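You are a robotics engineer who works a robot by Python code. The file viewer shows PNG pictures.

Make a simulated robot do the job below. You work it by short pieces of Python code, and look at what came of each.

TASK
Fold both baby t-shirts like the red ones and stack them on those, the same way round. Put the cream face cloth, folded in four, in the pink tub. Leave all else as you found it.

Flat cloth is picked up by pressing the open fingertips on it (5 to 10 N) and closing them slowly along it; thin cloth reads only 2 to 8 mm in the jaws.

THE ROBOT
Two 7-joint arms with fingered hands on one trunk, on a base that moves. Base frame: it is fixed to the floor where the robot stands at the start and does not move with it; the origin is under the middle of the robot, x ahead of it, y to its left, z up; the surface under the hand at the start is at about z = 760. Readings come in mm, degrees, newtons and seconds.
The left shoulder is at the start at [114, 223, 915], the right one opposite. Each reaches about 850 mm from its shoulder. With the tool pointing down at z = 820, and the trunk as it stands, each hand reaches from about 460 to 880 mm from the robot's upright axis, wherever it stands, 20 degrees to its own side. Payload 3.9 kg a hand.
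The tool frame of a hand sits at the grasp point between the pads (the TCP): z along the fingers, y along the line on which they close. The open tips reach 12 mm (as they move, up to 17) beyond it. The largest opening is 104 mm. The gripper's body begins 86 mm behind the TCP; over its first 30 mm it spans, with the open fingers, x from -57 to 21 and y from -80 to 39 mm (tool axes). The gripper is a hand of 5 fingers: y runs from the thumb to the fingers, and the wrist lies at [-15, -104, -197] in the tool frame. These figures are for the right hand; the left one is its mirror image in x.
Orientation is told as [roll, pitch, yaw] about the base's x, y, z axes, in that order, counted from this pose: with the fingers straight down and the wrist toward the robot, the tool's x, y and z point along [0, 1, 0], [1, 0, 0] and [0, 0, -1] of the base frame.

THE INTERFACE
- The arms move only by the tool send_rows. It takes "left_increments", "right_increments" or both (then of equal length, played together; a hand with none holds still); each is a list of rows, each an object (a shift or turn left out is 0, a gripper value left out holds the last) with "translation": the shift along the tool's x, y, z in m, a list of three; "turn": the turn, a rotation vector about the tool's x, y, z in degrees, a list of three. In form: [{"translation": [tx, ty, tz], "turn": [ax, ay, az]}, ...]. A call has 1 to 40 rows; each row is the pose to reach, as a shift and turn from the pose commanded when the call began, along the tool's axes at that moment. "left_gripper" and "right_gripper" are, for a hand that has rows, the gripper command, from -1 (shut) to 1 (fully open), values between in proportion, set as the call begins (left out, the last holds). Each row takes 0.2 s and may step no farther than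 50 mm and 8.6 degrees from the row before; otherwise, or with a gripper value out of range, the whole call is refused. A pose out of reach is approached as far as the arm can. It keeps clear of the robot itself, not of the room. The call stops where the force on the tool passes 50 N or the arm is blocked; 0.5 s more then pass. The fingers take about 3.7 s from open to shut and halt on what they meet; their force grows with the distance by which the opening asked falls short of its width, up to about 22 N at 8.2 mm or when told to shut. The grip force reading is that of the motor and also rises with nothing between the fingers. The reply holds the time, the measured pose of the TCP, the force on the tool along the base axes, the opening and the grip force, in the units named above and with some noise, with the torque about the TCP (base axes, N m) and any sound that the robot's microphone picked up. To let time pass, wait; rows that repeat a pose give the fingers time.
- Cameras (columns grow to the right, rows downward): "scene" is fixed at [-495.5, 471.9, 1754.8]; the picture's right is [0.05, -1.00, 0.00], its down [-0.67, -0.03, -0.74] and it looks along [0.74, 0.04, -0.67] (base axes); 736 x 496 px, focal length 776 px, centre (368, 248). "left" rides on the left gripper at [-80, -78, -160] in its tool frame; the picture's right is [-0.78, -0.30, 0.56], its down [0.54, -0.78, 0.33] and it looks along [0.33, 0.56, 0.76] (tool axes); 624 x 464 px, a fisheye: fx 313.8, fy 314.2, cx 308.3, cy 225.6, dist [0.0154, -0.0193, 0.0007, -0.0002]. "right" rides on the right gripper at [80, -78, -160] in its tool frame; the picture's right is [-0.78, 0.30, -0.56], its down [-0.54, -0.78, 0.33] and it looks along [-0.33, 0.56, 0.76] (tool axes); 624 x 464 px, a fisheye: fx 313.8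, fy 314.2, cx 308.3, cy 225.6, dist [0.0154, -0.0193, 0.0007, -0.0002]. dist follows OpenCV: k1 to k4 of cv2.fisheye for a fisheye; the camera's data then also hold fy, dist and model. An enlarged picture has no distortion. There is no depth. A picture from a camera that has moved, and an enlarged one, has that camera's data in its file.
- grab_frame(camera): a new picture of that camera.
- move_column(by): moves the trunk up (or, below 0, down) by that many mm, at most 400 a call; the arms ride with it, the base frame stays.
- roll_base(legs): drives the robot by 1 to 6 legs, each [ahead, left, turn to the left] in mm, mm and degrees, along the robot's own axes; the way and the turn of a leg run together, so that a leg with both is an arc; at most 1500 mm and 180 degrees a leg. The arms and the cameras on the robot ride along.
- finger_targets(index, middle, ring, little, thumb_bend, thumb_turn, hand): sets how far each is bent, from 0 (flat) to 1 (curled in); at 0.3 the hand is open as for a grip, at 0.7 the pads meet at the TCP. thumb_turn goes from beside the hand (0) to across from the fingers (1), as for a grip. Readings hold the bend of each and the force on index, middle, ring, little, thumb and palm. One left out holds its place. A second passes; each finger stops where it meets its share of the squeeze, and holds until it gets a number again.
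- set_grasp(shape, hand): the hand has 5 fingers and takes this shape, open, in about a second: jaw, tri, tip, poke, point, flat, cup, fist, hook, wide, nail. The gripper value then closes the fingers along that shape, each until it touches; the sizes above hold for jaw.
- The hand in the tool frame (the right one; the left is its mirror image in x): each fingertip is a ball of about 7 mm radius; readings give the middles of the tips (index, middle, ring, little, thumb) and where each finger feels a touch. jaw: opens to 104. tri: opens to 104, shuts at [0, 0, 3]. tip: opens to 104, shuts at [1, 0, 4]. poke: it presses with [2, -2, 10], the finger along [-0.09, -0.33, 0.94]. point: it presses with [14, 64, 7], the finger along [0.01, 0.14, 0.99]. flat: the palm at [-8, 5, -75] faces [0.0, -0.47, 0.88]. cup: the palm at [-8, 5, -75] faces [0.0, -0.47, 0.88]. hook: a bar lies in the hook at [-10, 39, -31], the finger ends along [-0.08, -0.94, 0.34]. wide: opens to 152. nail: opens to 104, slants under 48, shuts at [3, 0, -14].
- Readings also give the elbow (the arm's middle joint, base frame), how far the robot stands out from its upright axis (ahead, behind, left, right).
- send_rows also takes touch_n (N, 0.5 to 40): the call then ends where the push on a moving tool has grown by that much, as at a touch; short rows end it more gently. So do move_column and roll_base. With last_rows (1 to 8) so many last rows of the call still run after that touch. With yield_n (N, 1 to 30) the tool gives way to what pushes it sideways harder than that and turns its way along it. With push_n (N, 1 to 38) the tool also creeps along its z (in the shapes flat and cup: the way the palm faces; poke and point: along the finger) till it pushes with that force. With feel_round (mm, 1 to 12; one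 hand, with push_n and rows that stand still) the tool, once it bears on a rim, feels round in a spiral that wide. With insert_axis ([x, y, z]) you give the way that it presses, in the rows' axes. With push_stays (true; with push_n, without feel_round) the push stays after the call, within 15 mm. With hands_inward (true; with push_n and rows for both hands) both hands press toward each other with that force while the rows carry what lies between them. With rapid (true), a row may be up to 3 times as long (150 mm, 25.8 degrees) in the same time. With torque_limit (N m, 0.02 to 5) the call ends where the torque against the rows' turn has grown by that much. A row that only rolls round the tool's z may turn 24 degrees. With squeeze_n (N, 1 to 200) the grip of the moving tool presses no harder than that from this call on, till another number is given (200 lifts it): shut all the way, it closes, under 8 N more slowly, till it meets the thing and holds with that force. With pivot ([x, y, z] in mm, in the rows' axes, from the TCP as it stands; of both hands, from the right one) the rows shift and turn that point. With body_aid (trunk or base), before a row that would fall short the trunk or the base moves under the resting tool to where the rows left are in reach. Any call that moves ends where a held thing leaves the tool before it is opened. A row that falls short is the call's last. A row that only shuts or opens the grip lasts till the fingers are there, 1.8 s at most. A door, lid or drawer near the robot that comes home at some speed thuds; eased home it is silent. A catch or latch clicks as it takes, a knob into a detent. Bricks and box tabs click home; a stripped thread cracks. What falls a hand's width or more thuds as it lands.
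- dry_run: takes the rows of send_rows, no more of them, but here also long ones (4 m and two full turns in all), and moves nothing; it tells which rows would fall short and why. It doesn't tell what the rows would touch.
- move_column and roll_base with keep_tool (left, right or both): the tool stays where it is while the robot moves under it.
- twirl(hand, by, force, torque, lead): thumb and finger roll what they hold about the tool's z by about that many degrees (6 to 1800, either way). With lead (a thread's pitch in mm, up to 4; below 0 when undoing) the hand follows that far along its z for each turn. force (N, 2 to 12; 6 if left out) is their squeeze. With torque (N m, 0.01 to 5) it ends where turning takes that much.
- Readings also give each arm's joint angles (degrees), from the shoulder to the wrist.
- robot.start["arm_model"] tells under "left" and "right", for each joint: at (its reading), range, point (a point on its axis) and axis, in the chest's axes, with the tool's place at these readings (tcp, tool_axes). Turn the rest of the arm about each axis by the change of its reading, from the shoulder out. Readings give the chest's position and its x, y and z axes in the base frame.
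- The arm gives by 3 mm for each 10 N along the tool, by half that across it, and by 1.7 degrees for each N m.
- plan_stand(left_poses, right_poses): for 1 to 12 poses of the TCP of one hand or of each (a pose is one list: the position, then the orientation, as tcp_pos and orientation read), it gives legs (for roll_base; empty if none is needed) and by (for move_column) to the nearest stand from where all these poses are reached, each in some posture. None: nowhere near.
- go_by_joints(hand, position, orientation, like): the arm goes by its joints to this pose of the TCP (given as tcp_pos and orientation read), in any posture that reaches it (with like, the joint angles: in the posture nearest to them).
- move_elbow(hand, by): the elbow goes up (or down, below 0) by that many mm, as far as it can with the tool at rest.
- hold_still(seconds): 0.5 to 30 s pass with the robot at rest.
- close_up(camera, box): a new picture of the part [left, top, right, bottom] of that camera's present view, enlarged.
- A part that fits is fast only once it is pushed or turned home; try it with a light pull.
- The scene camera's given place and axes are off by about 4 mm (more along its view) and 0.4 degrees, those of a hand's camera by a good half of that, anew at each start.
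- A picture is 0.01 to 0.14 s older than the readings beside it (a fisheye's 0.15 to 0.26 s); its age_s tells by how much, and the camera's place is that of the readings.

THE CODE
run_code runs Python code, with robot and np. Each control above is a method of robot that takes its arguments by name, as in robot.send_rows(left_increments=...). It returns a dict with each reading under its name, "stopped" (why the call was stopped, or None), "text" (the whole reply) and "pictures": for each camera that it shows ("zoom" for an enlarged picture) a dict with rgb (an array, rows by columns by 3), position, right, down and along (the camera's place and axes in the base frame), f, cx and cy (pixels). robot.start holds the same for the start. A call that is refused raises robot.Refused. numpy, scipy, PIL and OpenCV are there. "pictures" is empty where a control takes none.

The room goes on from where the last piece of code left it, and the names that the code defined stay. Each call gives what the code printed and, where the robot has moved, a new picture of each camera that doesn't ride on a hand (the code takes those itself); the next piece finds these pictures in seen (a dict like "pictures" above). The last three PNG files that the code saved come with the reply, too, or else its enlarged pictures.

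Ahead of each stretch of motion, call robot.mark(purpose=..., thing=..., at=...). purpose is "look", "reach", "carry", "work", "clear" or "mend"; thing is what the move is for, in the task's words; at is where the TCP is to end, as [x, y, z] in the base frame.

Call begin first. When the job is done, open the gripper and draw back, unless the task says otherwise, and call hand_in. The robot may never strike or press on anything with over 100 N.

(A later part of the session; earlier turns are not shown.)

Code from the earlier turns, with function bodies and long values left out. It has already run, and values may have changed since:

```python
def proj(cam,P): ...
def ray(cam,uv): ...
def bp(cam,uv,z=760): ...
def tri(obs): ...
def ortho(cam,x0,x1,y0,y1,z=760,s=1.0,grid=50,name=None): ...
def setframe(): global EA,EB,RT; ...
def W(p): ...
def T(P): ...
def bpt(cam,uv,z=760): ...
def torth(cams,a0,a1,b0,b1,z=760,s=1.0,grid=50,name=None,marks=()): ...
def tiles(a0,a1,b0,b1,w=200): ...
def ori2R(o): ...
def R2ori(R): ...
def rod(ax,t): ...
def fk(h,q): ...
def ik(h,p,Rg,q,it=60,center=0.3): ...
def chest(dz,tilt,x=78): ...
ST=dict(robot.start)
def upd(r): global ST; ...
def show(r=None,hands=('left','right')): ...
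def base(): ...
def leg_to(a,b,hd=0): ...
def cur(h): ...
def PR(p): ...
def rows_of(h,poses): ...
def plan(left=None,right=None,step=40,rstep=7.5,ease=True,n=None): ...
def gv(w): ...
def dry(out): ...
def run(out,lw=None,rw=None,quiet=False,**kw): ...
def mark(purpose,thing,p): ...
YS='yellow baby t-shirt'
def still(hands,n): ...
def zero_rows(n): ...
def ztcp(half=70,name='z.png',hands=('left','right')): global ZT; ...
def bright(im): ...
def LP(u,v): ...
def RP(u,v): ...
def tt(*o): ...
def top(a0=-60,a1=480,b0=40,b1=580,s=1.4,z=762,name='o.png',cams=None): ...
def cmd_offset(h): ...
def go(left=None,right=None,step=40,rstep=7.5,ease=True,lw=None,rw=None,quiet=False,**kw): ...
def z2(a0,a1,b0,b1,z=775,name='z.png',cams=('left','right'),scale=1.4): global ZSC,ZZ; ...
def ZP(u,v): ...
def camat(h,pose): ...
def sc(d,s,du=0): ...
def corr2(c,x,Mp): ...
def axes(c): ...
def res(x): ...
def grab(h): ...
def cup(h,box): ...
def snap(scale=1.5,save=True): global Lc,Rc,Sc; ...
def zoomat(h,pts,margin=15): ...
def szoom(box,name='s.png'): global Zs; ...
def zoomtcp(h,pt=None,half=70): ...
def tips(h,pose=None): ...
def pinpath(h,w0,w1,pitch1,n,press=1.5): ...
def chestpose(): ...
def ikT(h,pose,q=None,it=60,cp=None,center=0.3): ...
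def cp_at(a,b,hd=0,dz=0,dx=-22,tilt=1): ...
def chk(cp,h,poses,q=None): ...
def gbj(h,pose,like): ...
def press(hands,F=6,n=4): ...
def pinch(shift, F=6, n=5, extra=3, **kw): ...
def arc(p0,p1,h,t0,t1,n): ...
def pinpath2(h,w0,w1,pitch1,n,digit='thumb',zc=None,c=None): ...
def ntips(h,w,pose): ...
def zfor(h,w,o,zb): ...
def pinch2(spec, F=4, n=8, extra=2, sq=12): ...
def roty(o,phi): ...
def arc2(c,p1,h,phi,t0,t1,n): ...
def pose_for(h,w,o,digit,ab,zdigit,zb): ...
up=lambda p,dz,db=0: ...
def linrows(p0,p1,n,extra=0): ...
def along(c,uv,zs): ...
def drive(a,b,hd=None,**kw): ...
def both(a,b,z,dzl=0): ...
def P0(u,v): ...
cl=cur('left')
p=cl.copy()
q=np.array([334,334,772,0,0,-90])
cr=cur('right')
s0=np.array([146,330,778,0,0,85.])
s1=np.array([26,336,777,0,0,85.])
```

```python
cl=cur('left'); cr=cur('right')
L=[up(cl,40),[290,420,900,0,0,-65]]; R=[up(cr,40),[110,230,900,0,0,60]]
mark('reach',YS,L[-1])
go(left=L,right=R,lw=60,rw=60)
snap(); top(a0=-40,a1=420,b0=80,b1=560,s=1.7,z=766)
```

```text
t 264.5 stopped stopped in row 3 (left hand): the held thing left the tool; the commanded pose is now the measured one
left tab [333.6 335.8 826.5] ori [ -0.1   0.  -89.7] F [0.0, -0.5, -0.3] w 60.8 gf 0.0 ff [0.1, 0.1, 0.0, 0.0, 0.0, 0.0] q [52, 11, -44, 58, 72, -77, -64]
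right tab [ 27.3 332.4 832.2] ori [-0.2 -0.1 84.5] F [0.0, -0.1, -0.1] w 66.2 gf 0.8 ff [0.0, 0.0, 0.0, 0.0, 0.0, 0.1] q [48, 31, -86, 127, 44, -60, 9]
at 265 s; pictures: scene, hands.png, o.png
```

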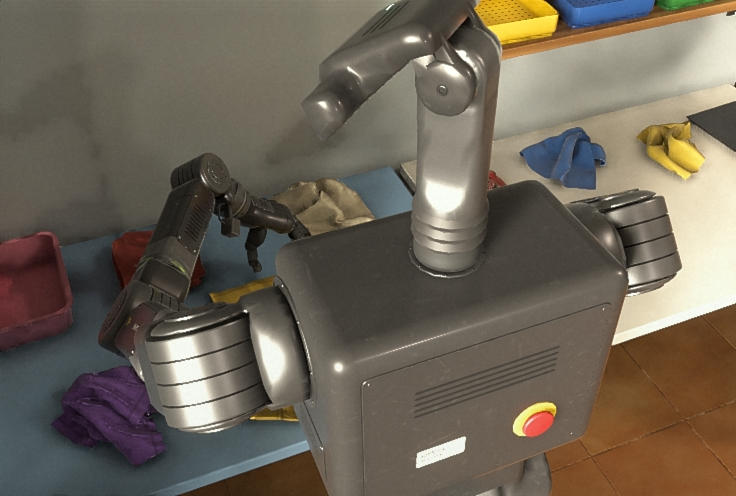

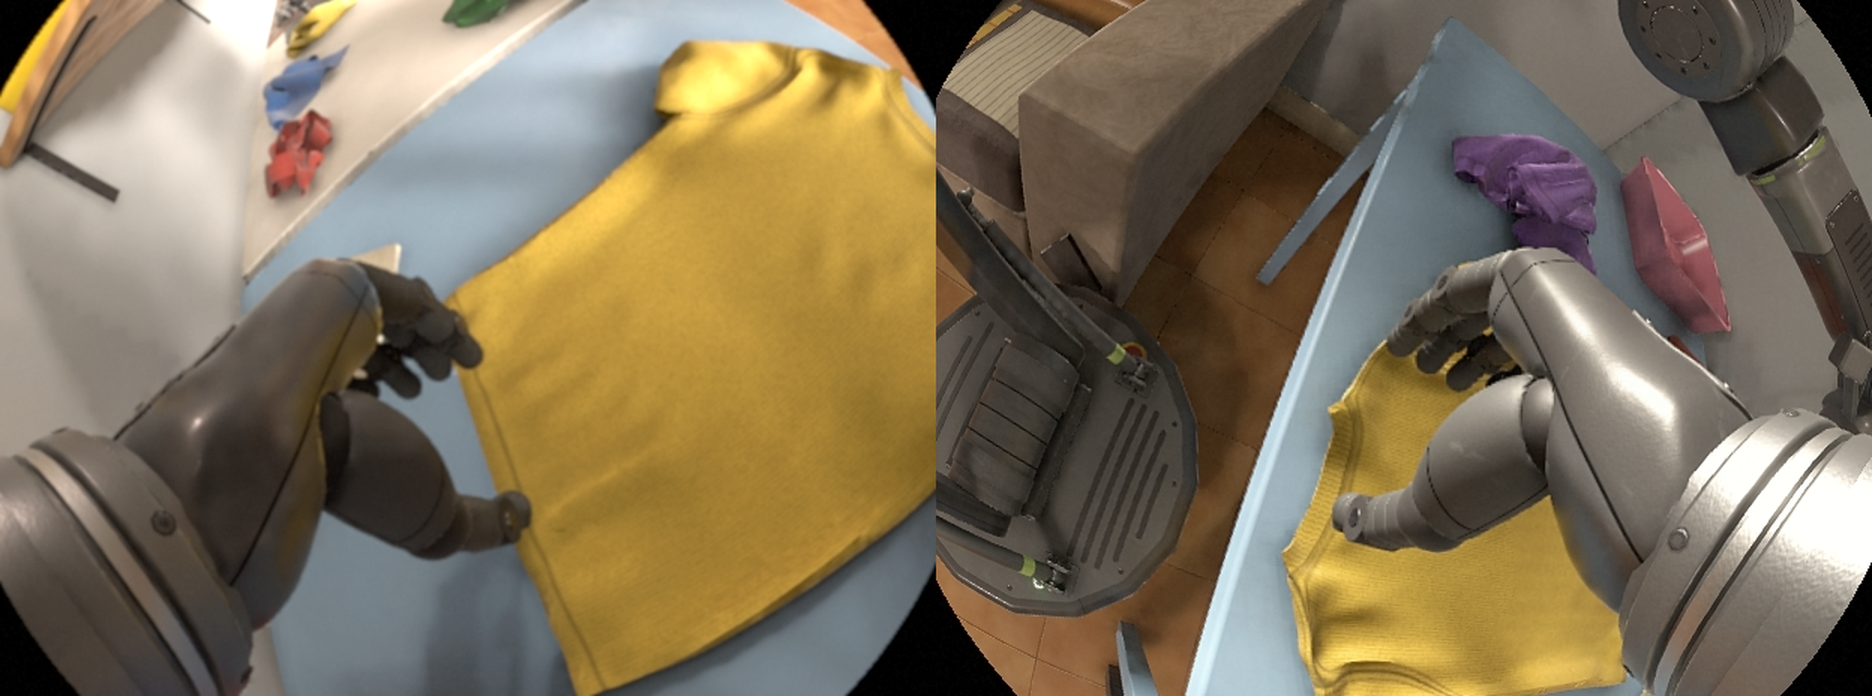

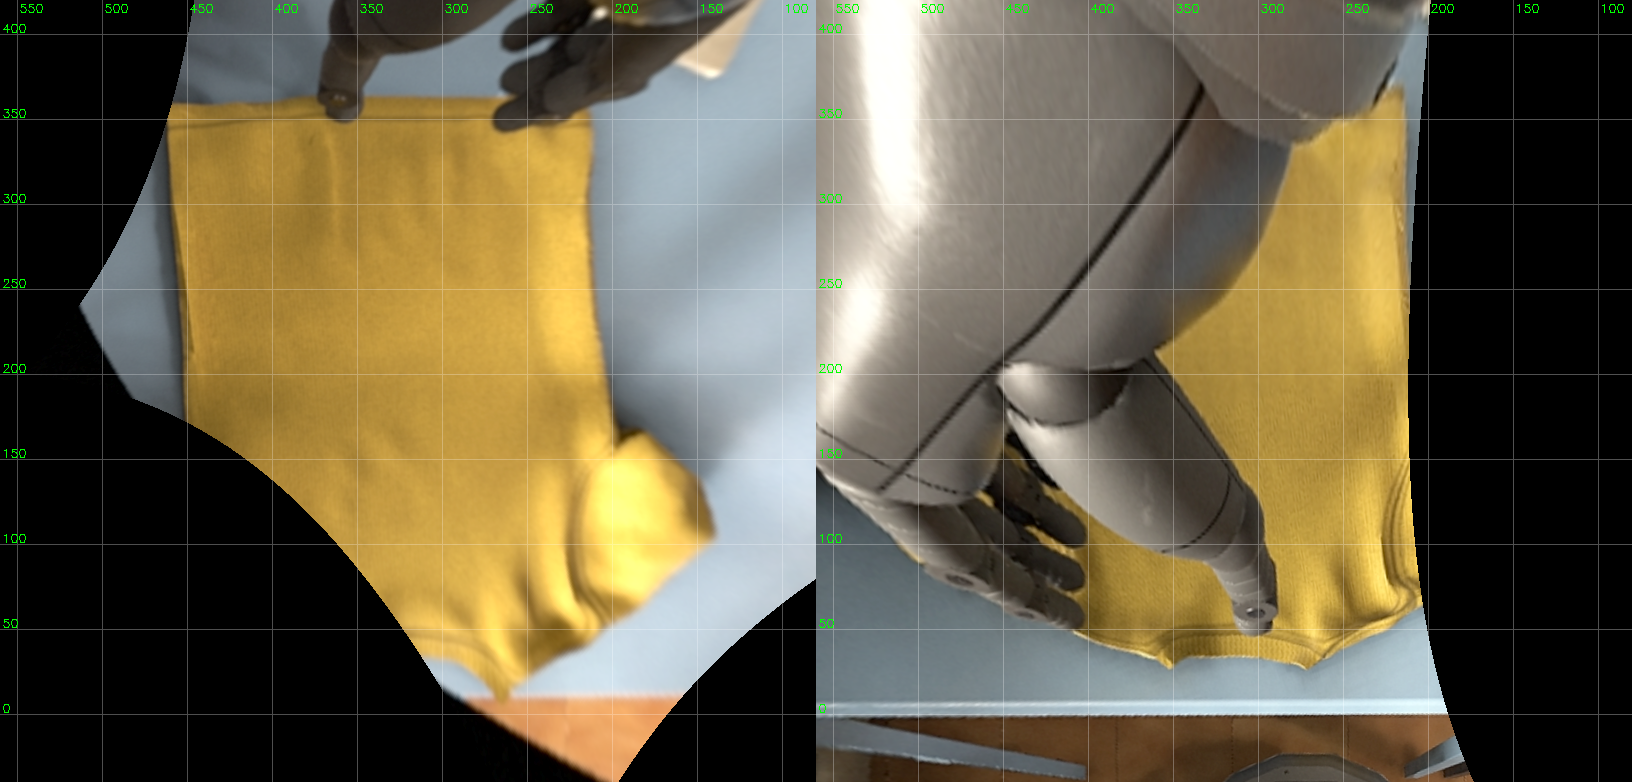

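```python
go(left=[[280,430,900,0,0,-60]],right=[[120,230,900,0,0,55]],lw=64,rw=68)
snap(); top(a0=-40,a1=420,b0=80,b1=560,s=1.7,z=766)
```

```text
t 266.8 stopped None
left tab [279.4 429.4 900.7] ori [  0.1  -0.1 -60.1] F [-0.2, -0.7, -0.1] w 61.6 gf 0.1 ff [0.0, 0.1, 0.1, 0.0, 0.0, 0.0] q [40, 32, -35, 99, 63, -78, -22]
right tab [119.5 229.9 900.1] ori [ 0.2 -0.2 55.2] F [0.0, 0.1, -0.2] w 69.8 gf 0.1 ff [0.0, 0.1, 0.0, 0.0, 0.1, 0.1] q [51, 48, -71, 134, 48, -64, 26]
at 267 s; pictures: scene, hands.png, o.png
```

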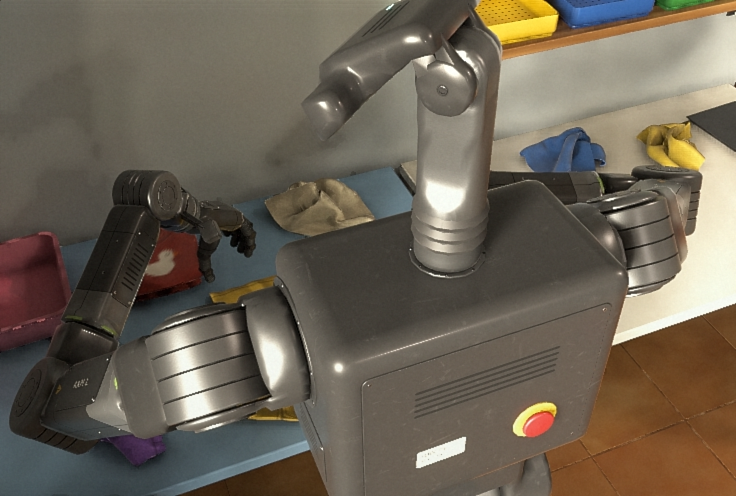

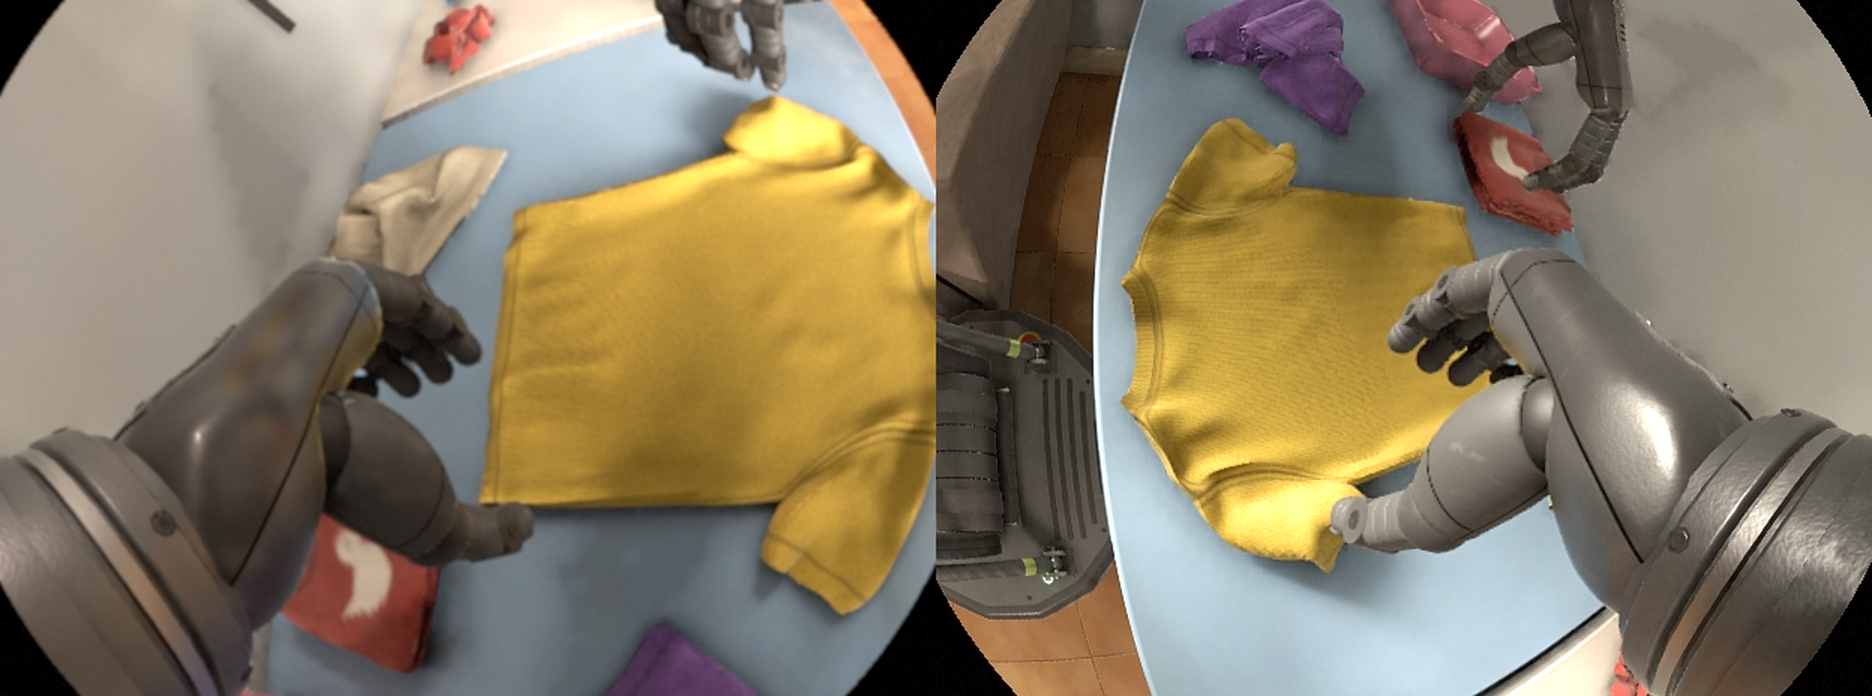

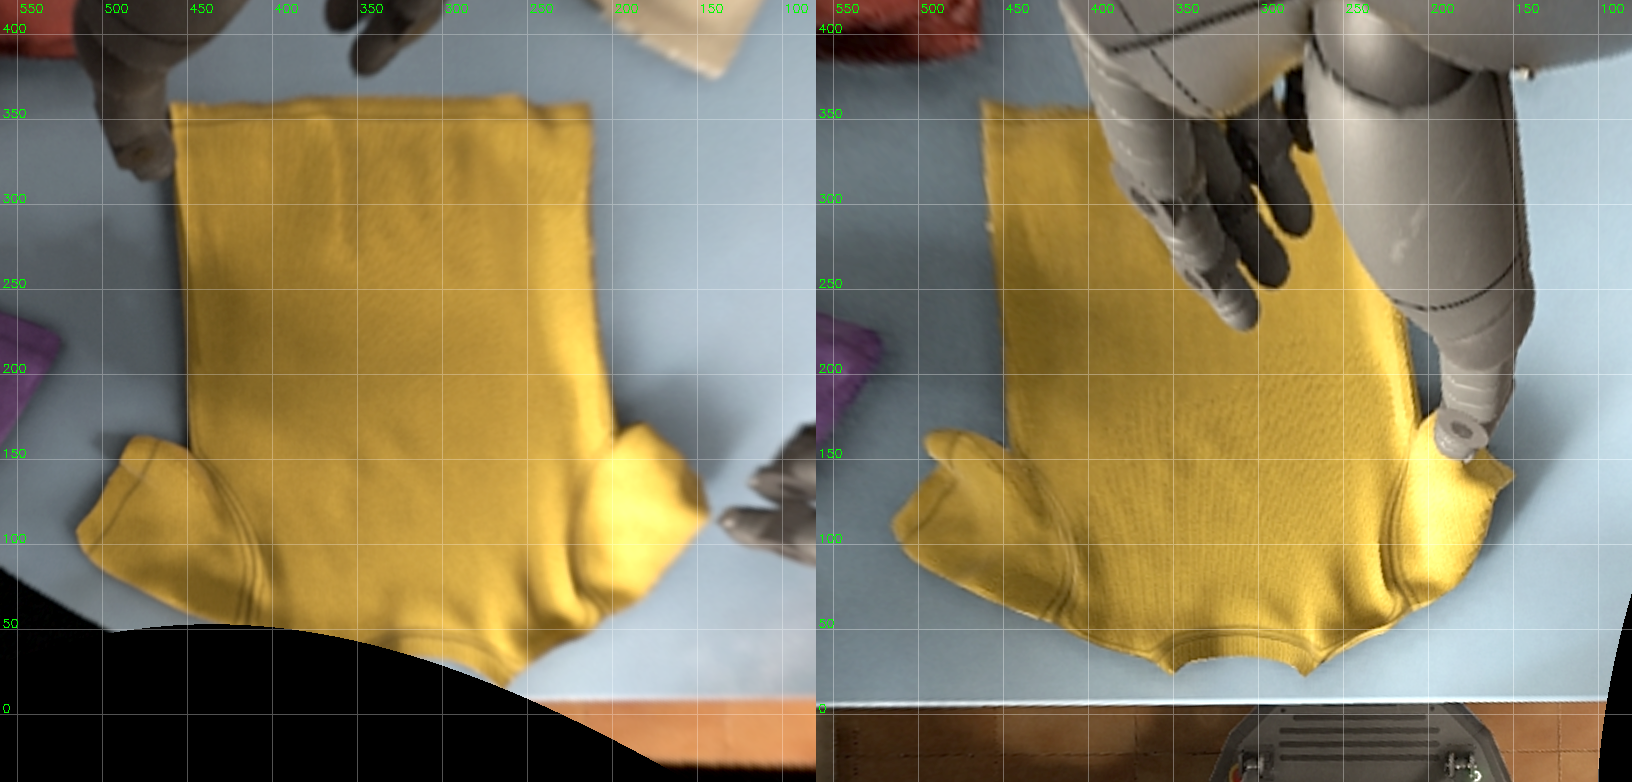

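```python
z2(10,200,120,530,z=770)
```

```text
at 267 s; pictures: z.png
```

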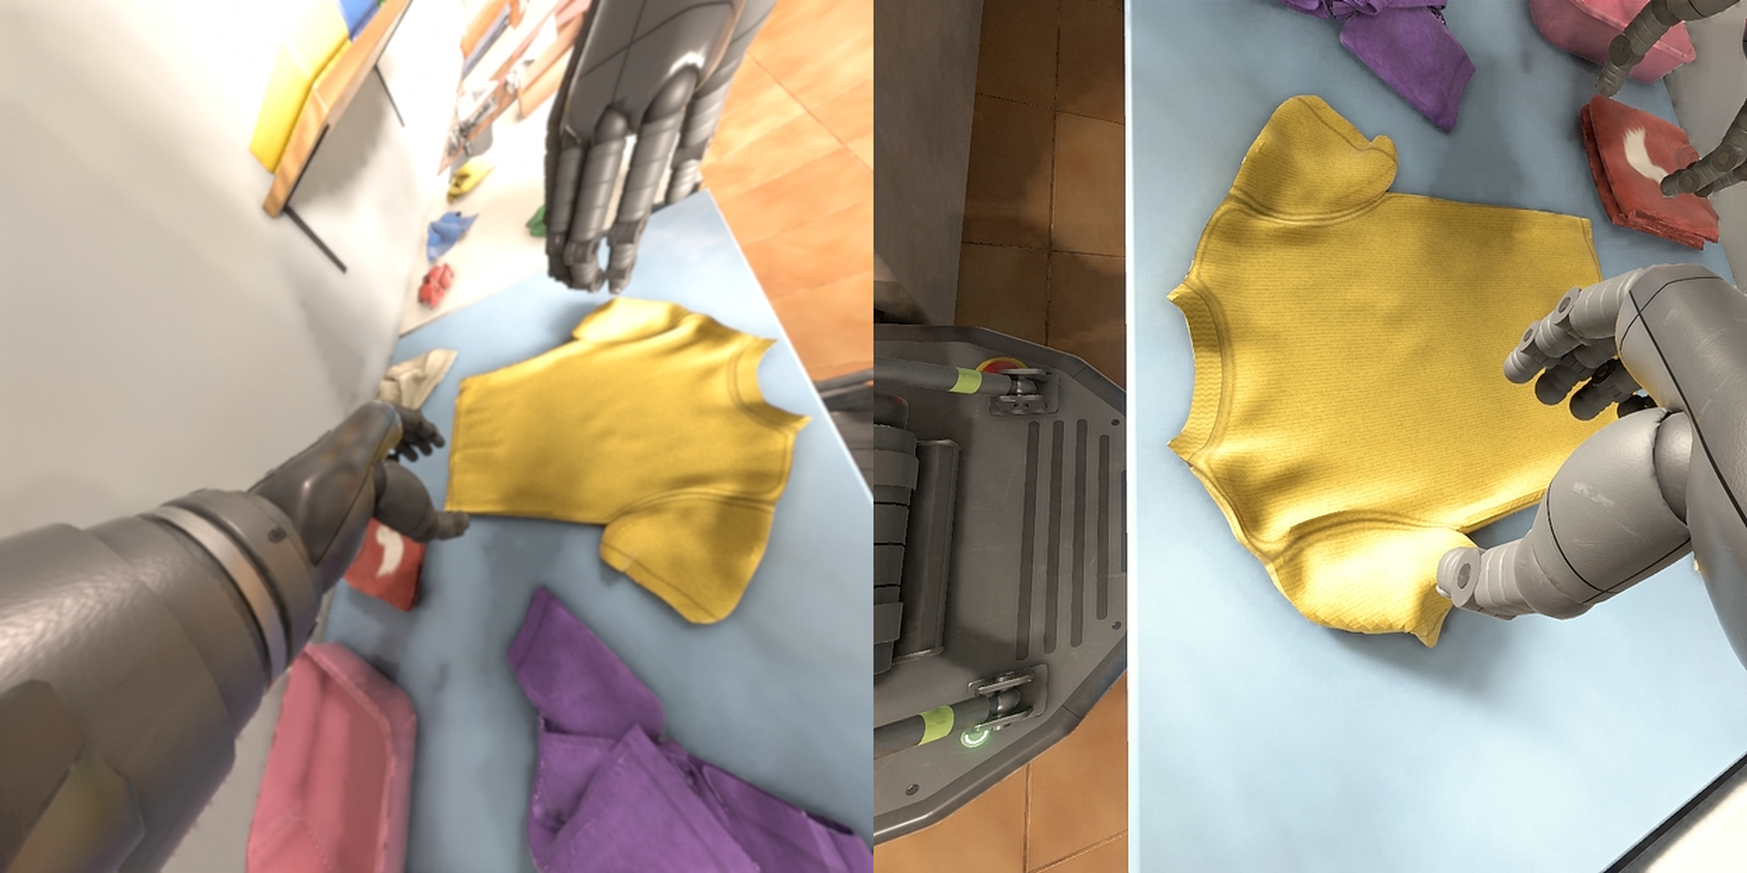

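```python
for n,l,r in [('collarR',(777,338),(1167,446)),('collarL',(811,417),(1167,297)),('cuffL top',(700,622),(1300,96)),('cuffL low',(603,560),(1386,138)),('armpitL',(606,522),(1388,193)),('hemL',(446,510),(1590,219)),('cuffR top',(613,298),(1434,645)),('armholeL',(781,498),(1232,192)),('armholeR',(697,313),(1265,565)),('armpitR',(583,341),(1464,529))]:
    print(n,end=' '); tt(ZP(*l),ZP(*r))
print(bpt(*LP(514,213),764),bpt(*LP(481,503),764))
```

```text
collarR [ 21. 270. 778.] [1.1 1.1]
collarL [ 22. 347. 775.] [1.4 1.4]
cuffL top [103. 515. 762.] [0.2 0.2]
cuffL low [160. 484. 774.] [2.7 2.7]
armpitL [156. 446. 764.] [0.9 0.9]
hemL [355. 459. 770.] [2.1 2.1]
cuffR top [127. 158. 787.] [7.2 7.2]
armholeL [ 53. 412. 781.] [2. 2.]
armholeR [ 58. 211. 771.] [3.4 3.4]
armpitR [162. 209. 777.] [4.9 4.9]
[360.02287672 214.68862589 764.        ] [358.63004878 460.91063839 764.        ]
at 267 s; pictures: none, as the robot has not moved
```

```python
pl=np.array([232,420,779,-6,0,-12.]); pr=np.array([232,246,779,6,0,12.])
print(ntips('left',96,pl).round(),ntips('right',96,pr).round())
mark('work',YS,pr)
go(left=[up(pl,45),pl],right=[up(pr,45),pr],lw=96,rw=96)
pl2=pl.copy(); pl2[2]=772; pr2=pr.copy(); pr2[2]=772
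L=np.vstack([pl2,pl2,pl2,linrows(pl2,pl2+np.r_[0,15,0,0,0,0],5)]); R=np.vstack([pr2,pr2,pr2,linrows(pr2,pr2+np.r_[0,-15,0,0,0,0],5)])
run({'left':L,'right':R},push_n=4)
snap(); top(a0=-40,a1=420,b0=80,b1=560,s=1.7,z=766)
```

```text
[[284. 402. 776.]
 [288. 419. 774.]
 [292. 435. 776.]
 [297. 451. 786.]
 [178. 431. 776.]] [[284. 264. 776.]
 [288. 247. 774.]
 [292. 231. 776.]
 [297. 215. 786.]
 [178. 235. 776.]]
t 270.2 stopped None
left tab [230.4 420.9 778.3] ori [ -5.8   0.2 -12.2] F [-0.4, -0.5, 0.2] w 95.4 gf 0.1 ff [0.0, 0.0, 0.0, 0.0, 0.0, 0.0] q [15, 27, -35, 109, 18, -68, 31]
right tab [232.2 245.2 778.9] ori [ 5.6 -0.1 12. ] F [0.2, -0.2, 0.5] w 94.7 gf 0.1 ff [0.0, 0.0, 0.1, 0.0, 0.0, 0.1] q [40, 32, -70, 105, 18, -66, 62]
t 272.4 stopped None
left tab [232.2 432.7 773. ] ori [ -6.5  -0.9 -11.8] F [0.9, -1.9, 4.8] w 96.1 gf 0.0 ff [0.1, 0.0, 0.0, 0.0, 0.0, 0.0] q [14, 29, -34, 108, 19, -65, 31]
right tab [232.2 233.  773.9] ori [ 6.2 -0.6 12.2] F [-0.4, 1.4, 4.7] w 95.4 gf 0.2 ff [0.0, 0.1, 0.0, 0.1, 0.0, 0.0] q [38, 34, -70, 106, 18, -63, 61]
at 272 s; pictures: scene, hands.png, o.png
```

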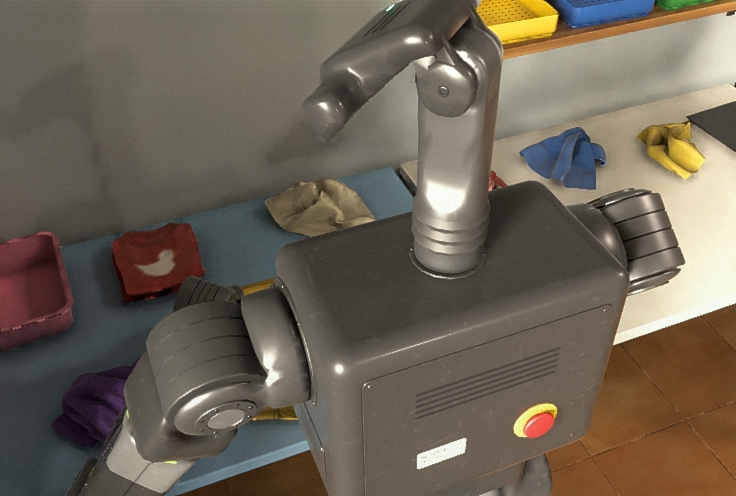

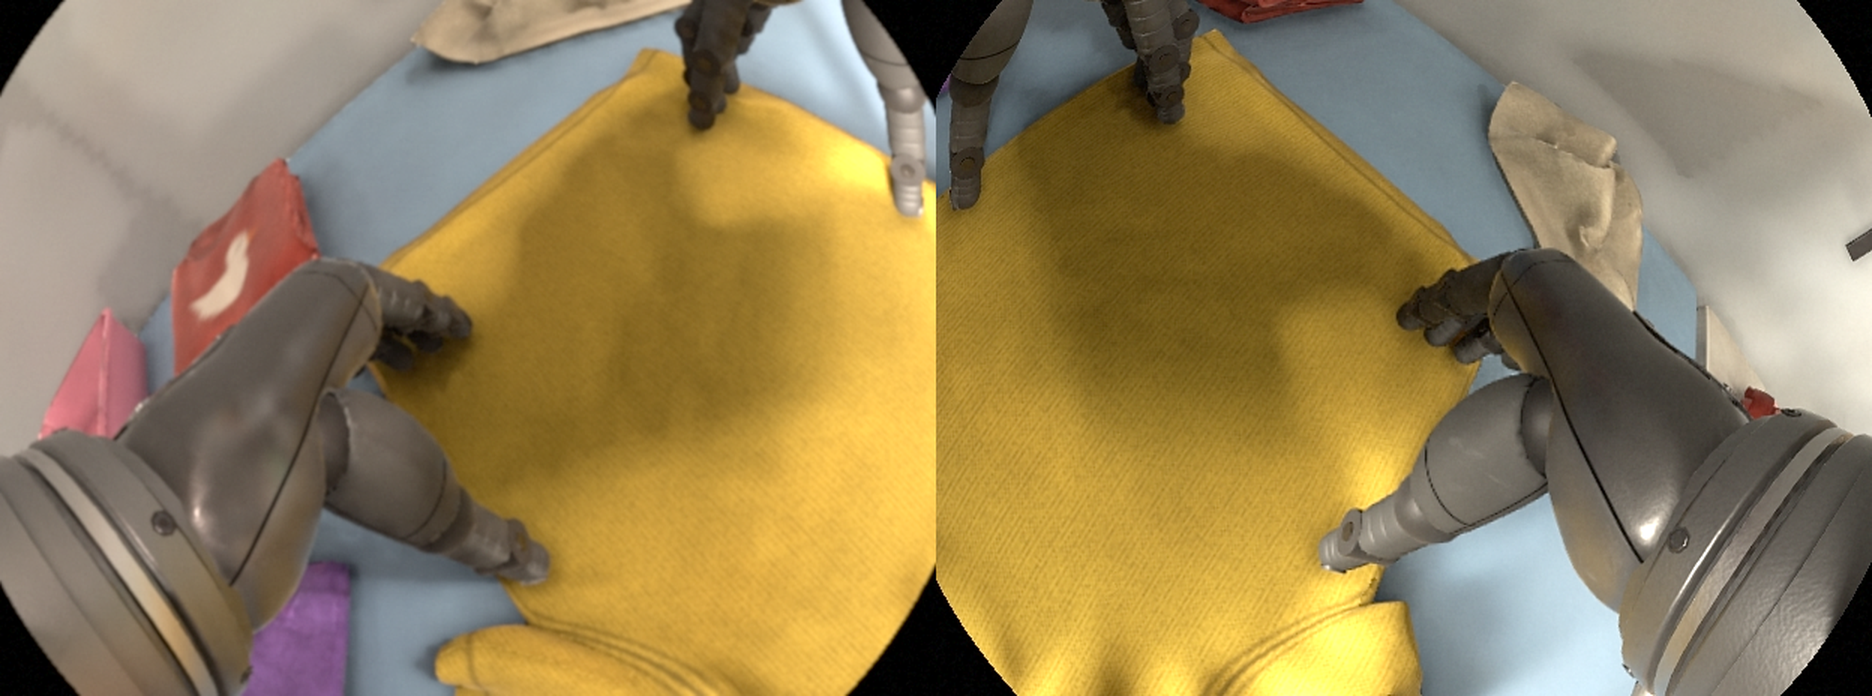

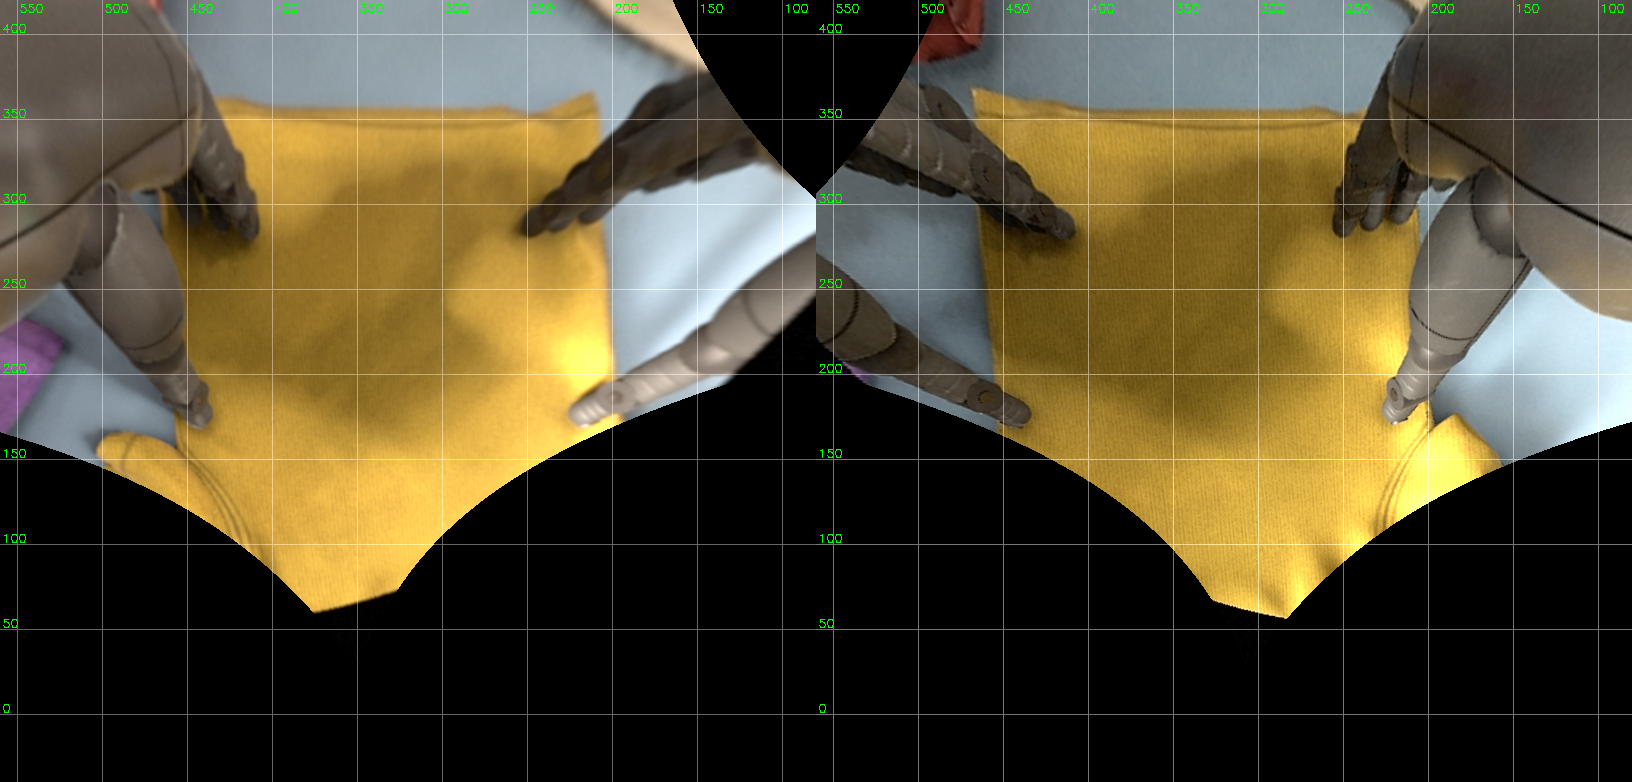

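```python
def liftoff(dz=25,dw=4,hands=('left','right')):
    kw={('lw' if h=='left' else 'rw'):min(104,ST[h+'_grip_width']+dw) for h in hands}
    return run({h:linrows(cur(h),up(cur(h),dz),2) for h in hands},quiet=True,**kw)
pl=np.array(pose_for('left',44,[0,0,-88],'fingers',(325,433),'fingers',768))
pr=np.array(pose_for('right',44,[0,0,85],'thumb',(108,484),'thumb',768))
print(pl.round(),ntips('left',44,pl).round()); print(pr.round(),ntips('right',44,pr).round())
mark('reach',YS,pl)
liftoff()
go(left=[[290,455,850,-3,0,-55],up(pl,40)],right=[[150,360,860,3,0,55],up(pr,45)],lw=44,rw=44)
snap(); top(a0=-40,a1=420,b0=120,b1=600,s=1.7,z=766)
```

```text
[321. 462. 779.   0.   0. -88.] [[317. 433. 775.]
 [333. 433. 775.]
 [350. 433. 779.]
 [366. 432. 791.]
 [320. 491. 776.]]
[111. 513. 778.   0.   0.  85.] [[107. 543. 774.]
 [124. 541. 774.]
 [141. 541. 778.]
 [156. 541. 790.]
 [108. 484. 775.]]
t 276.4 stopped None
left tab [322.1 461.2 818.6] ori [ -0.3   0.2 -88. ] F [-0.2, -0.5, 0.1] w 43.9 gf 0.0 ff [0.0, 0.0, 0.0, 0.0, 0.0, 0.0] q [49, 26, -42, 64, 80, -79, -70]
right tab [111.7 514.5 822.7] ori [-0.  -0.1 84.8] F [0.1, 0.1, 0.0] w 43.9 gf 0.0 ff [0.0, 0.0, 0.0, 0.0, 0.0, 0.0] q [57, -2, -87, 87, 54, -54, 3]
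at 276 s; pictures: scene, hands.png, o.png
```

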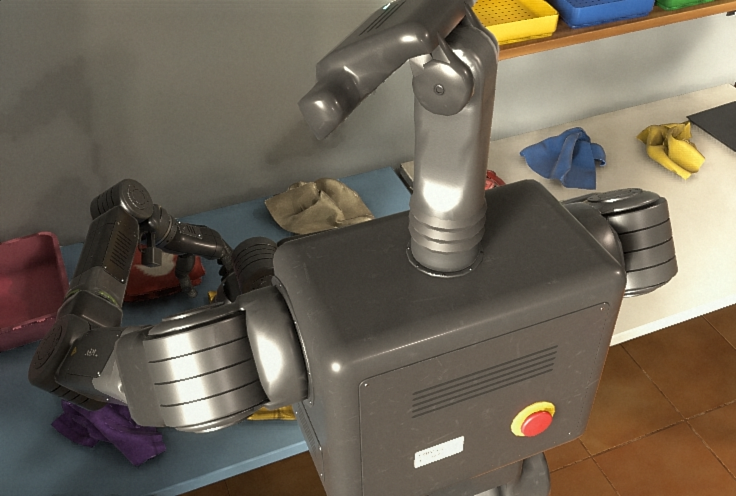

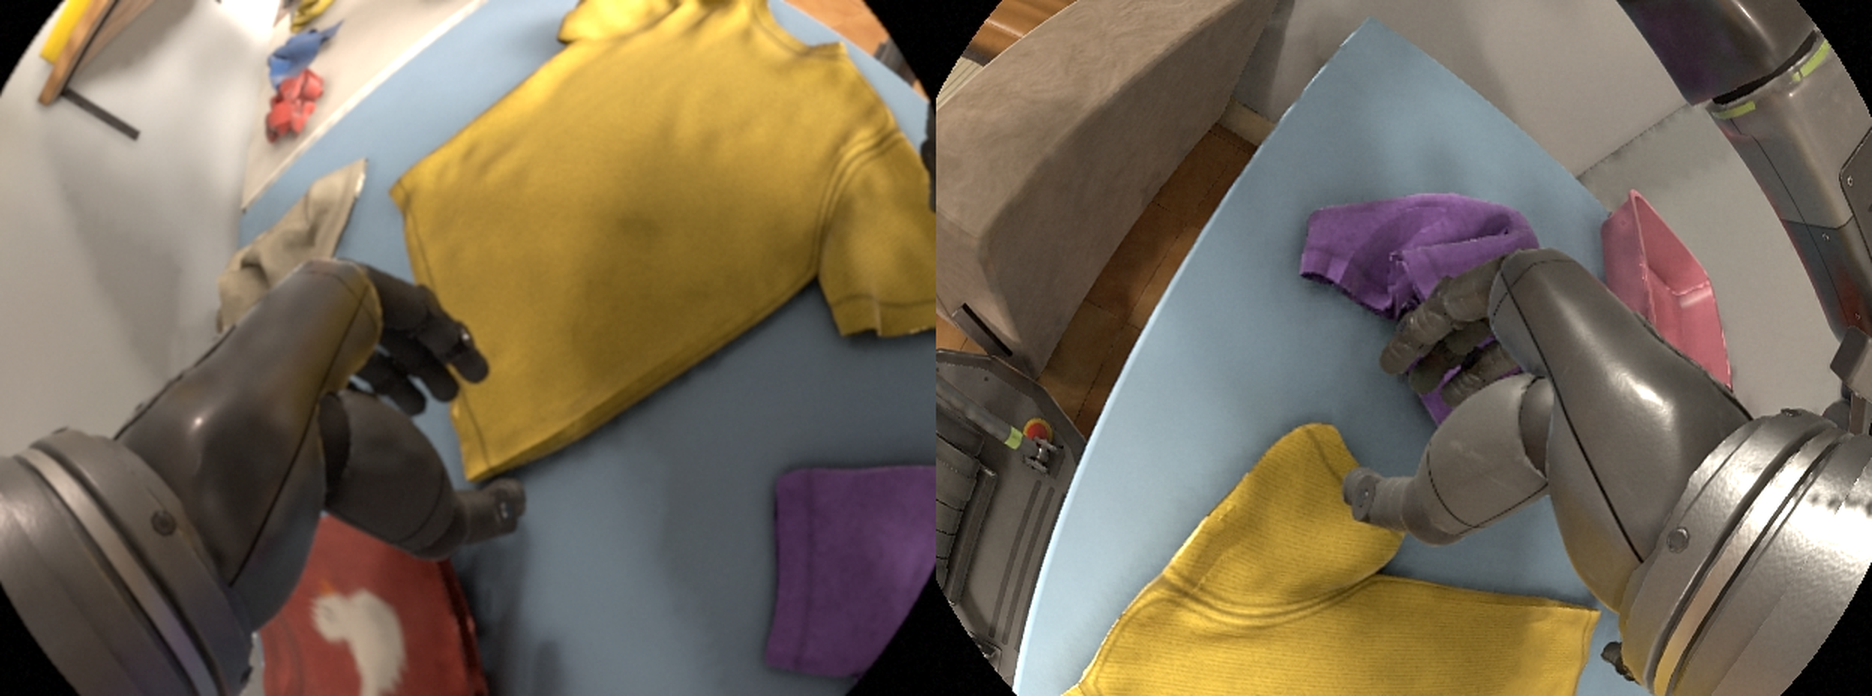

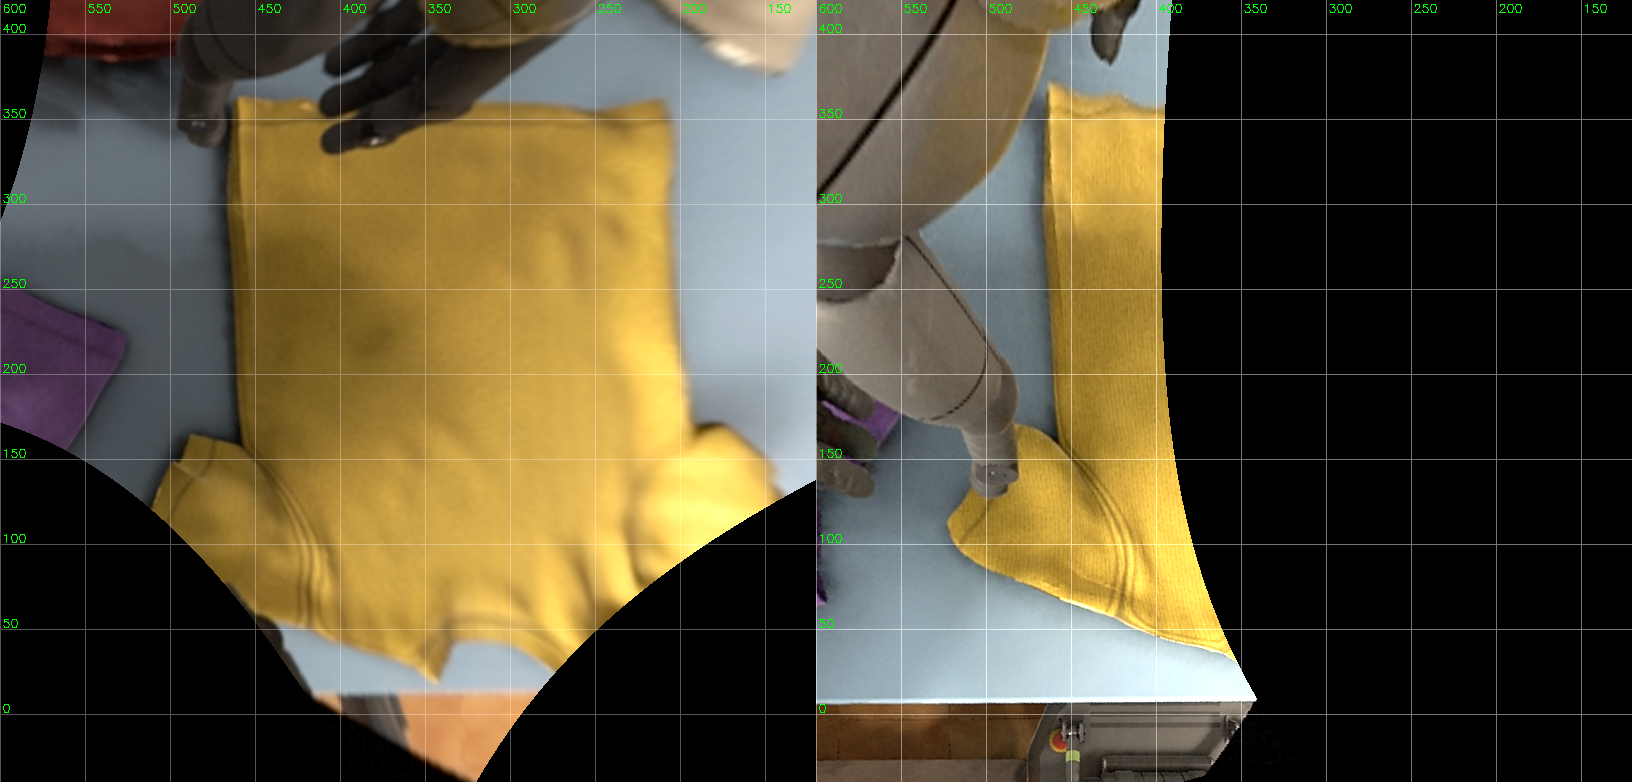

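```python
pl=np.array(pose_for('left',44,[0,0,-88],'fingers',(325,434),'fingers',767))
pr=np.array(pose_for('right',44,[0,0,75],'thumb',(104,488),'thumb',767))
go(left=[pl],right=[pr],step=25,quiet=True)
r=press(['left','right'],F=4,n=3); show(r)
r=pinch2({'left':('fingers',0),'right':('thumb',0)},F=3,n=8,extra=2,sq=12)
snap(); ztcp(60)
```

```text
t 278.9 stopped None
left tab [322.5 463.4 773.9] ori [  0.1  -0.1 -87.9] F [-0.6, -0.3, 1.0] w 43.9 gf 0.0 ff [0.1, 0.0, 0.0, 0.1, 0.1, 0.0] q [46, 24, -42, 58, 80, -76, -76]
right tab [112.  516.2 773.1] ori [-0.2  0.1 75.2] F [0.2, -0.1, 0.5] w 43.9 gf 0.0 ff [0.0, 0.0, 0.0, 0.0, 0.0, 0.0] q [50, -3, -88, 83, 41, -52, 13]
t 281.5 stopped None
left tab [323.4 437.7 773.7] ori [  0.2   0.1 -87.9] F [-0.9, -0.2, 2.4] w 0.0 gf 12.1 ff [0.0, 0.0, 0.1, 0.1, 0.0, 0.0] q [47, 22, -43, 58, 78, -74, -74]
right tab [106.5 497.1 773.5] ori [-0.2  0.1 75.3] F [-0.5, -0.1, 5.4] w 0.0 gf 12.2 ff [0.1, 0.0, 0.0, 0.0, 0.0, 0.0] q [50, 1, -88, 88, 40, -53, 14]
at 282 s; pictures: scene, hands.png, z.png
```

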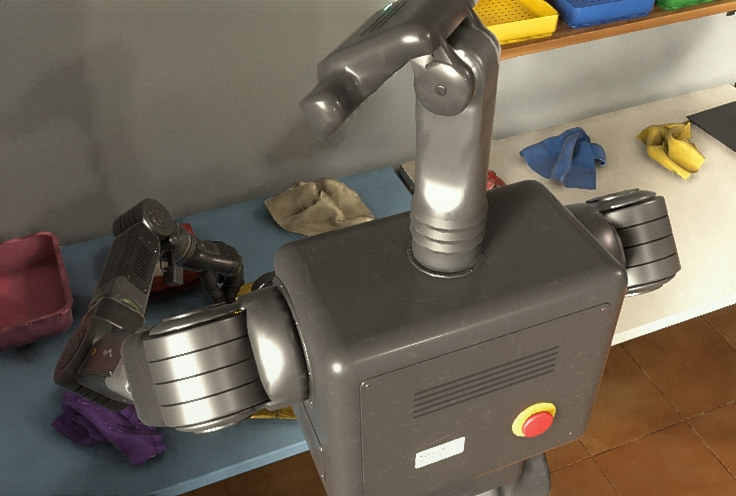

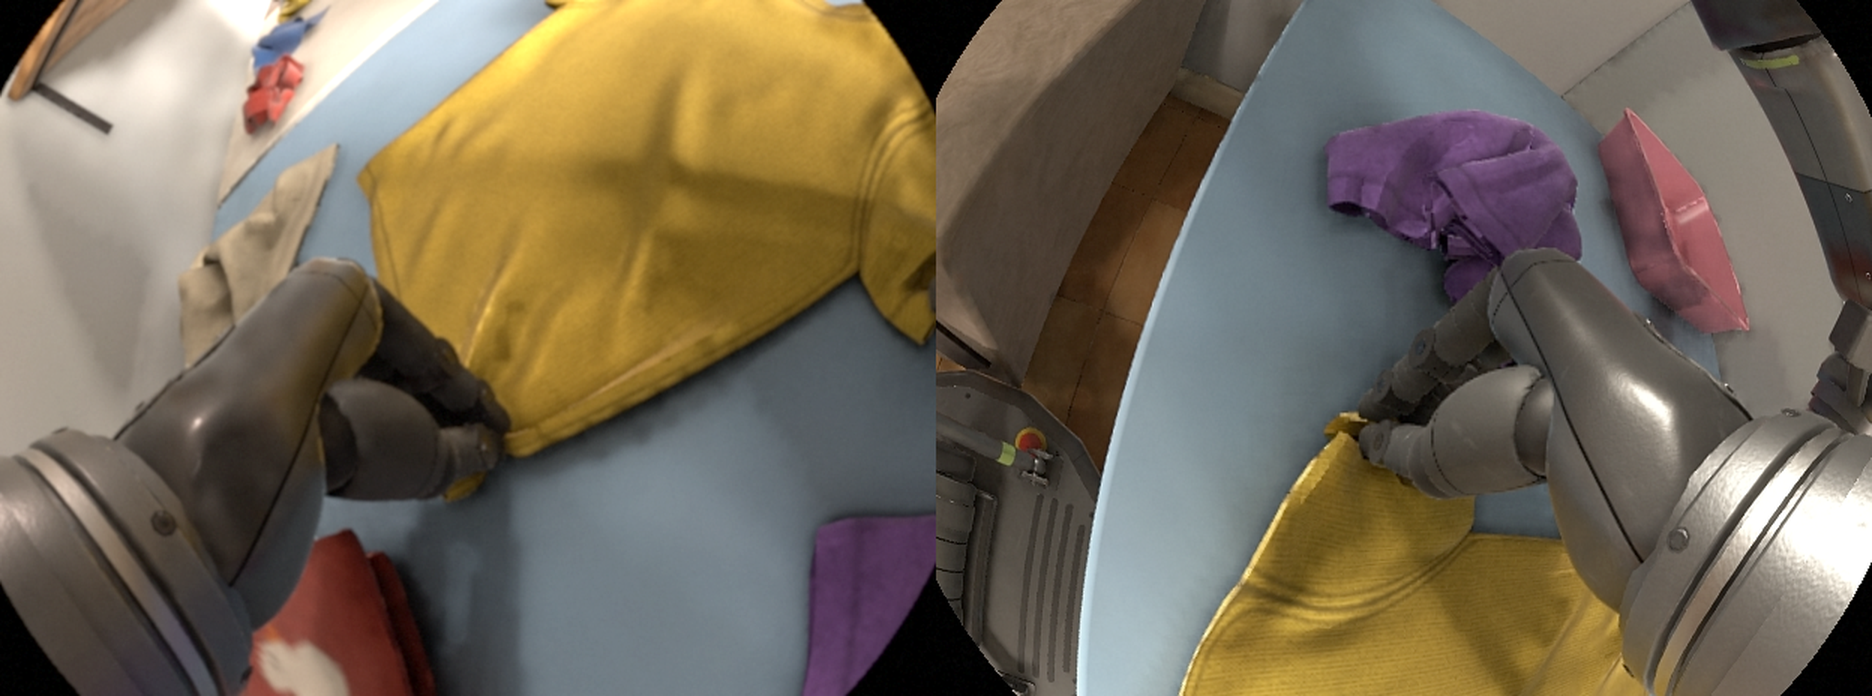

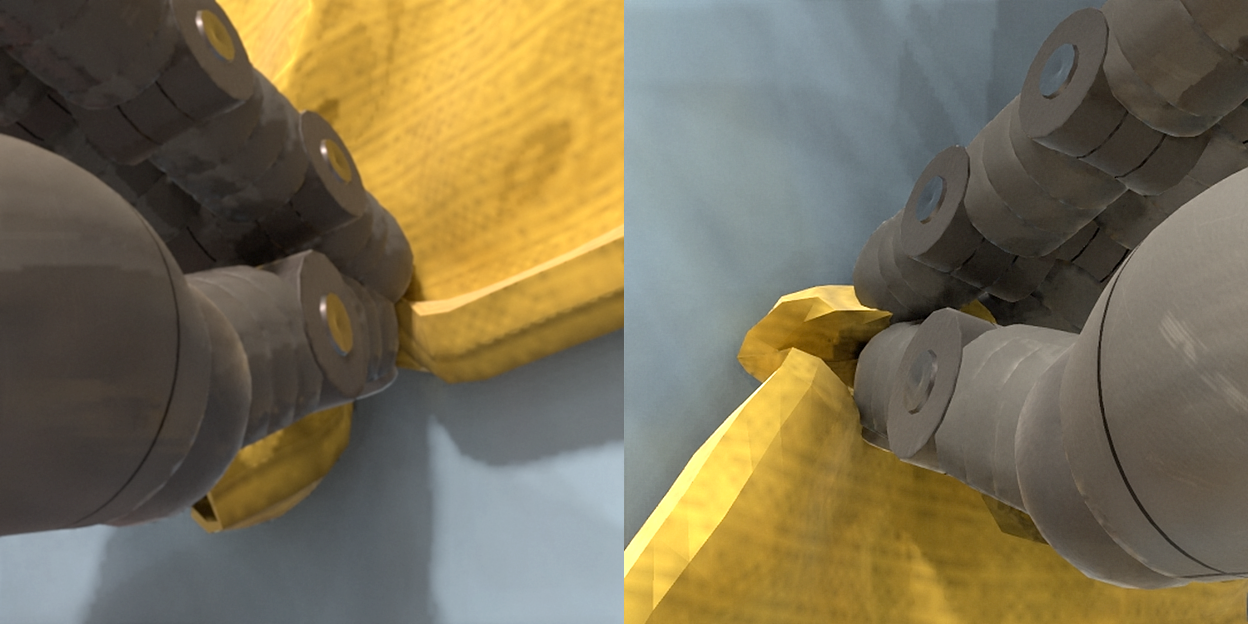

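```python
cl=cur('left'); cr=cur('right')
el=[326,378,785,0,0,-88]; er=[120,288,788,0,0,85]
mark('work',YS,er)
go(left=arc(cl,el,26,0,0.6,5),right=arc(cr,er,72,0,0.6,5),step=30)
snap(); top(a0=-40,a1=420,b0=120,b1=600,s=1.7,z=766)
```

```text
t 284.7 stopped None
left tab [324.4 397.7 804.2] ori [  0.1   0.  -87.9] F [-0.1, -0.1, 0.0] w 0.0 gf 3.2 ff [0.0, 0.1, 0.0, 0.1, 0.0, 0.0] q [48, 20, -44, 63, 76, -76, -66]
right tab [115.2 358.5 848.9] ori [ 0.2  0.1 81.3] F [-0.1, 0.1, -0.1] w 0.0 gf 11.8 ff [0.1, 0.0, 0.1, 0.0, 0.0, 0.0] q [57, 25, -84, 113, 56, -57, 4]
at 285 s; pictures: scene, hands.png, o.png
```

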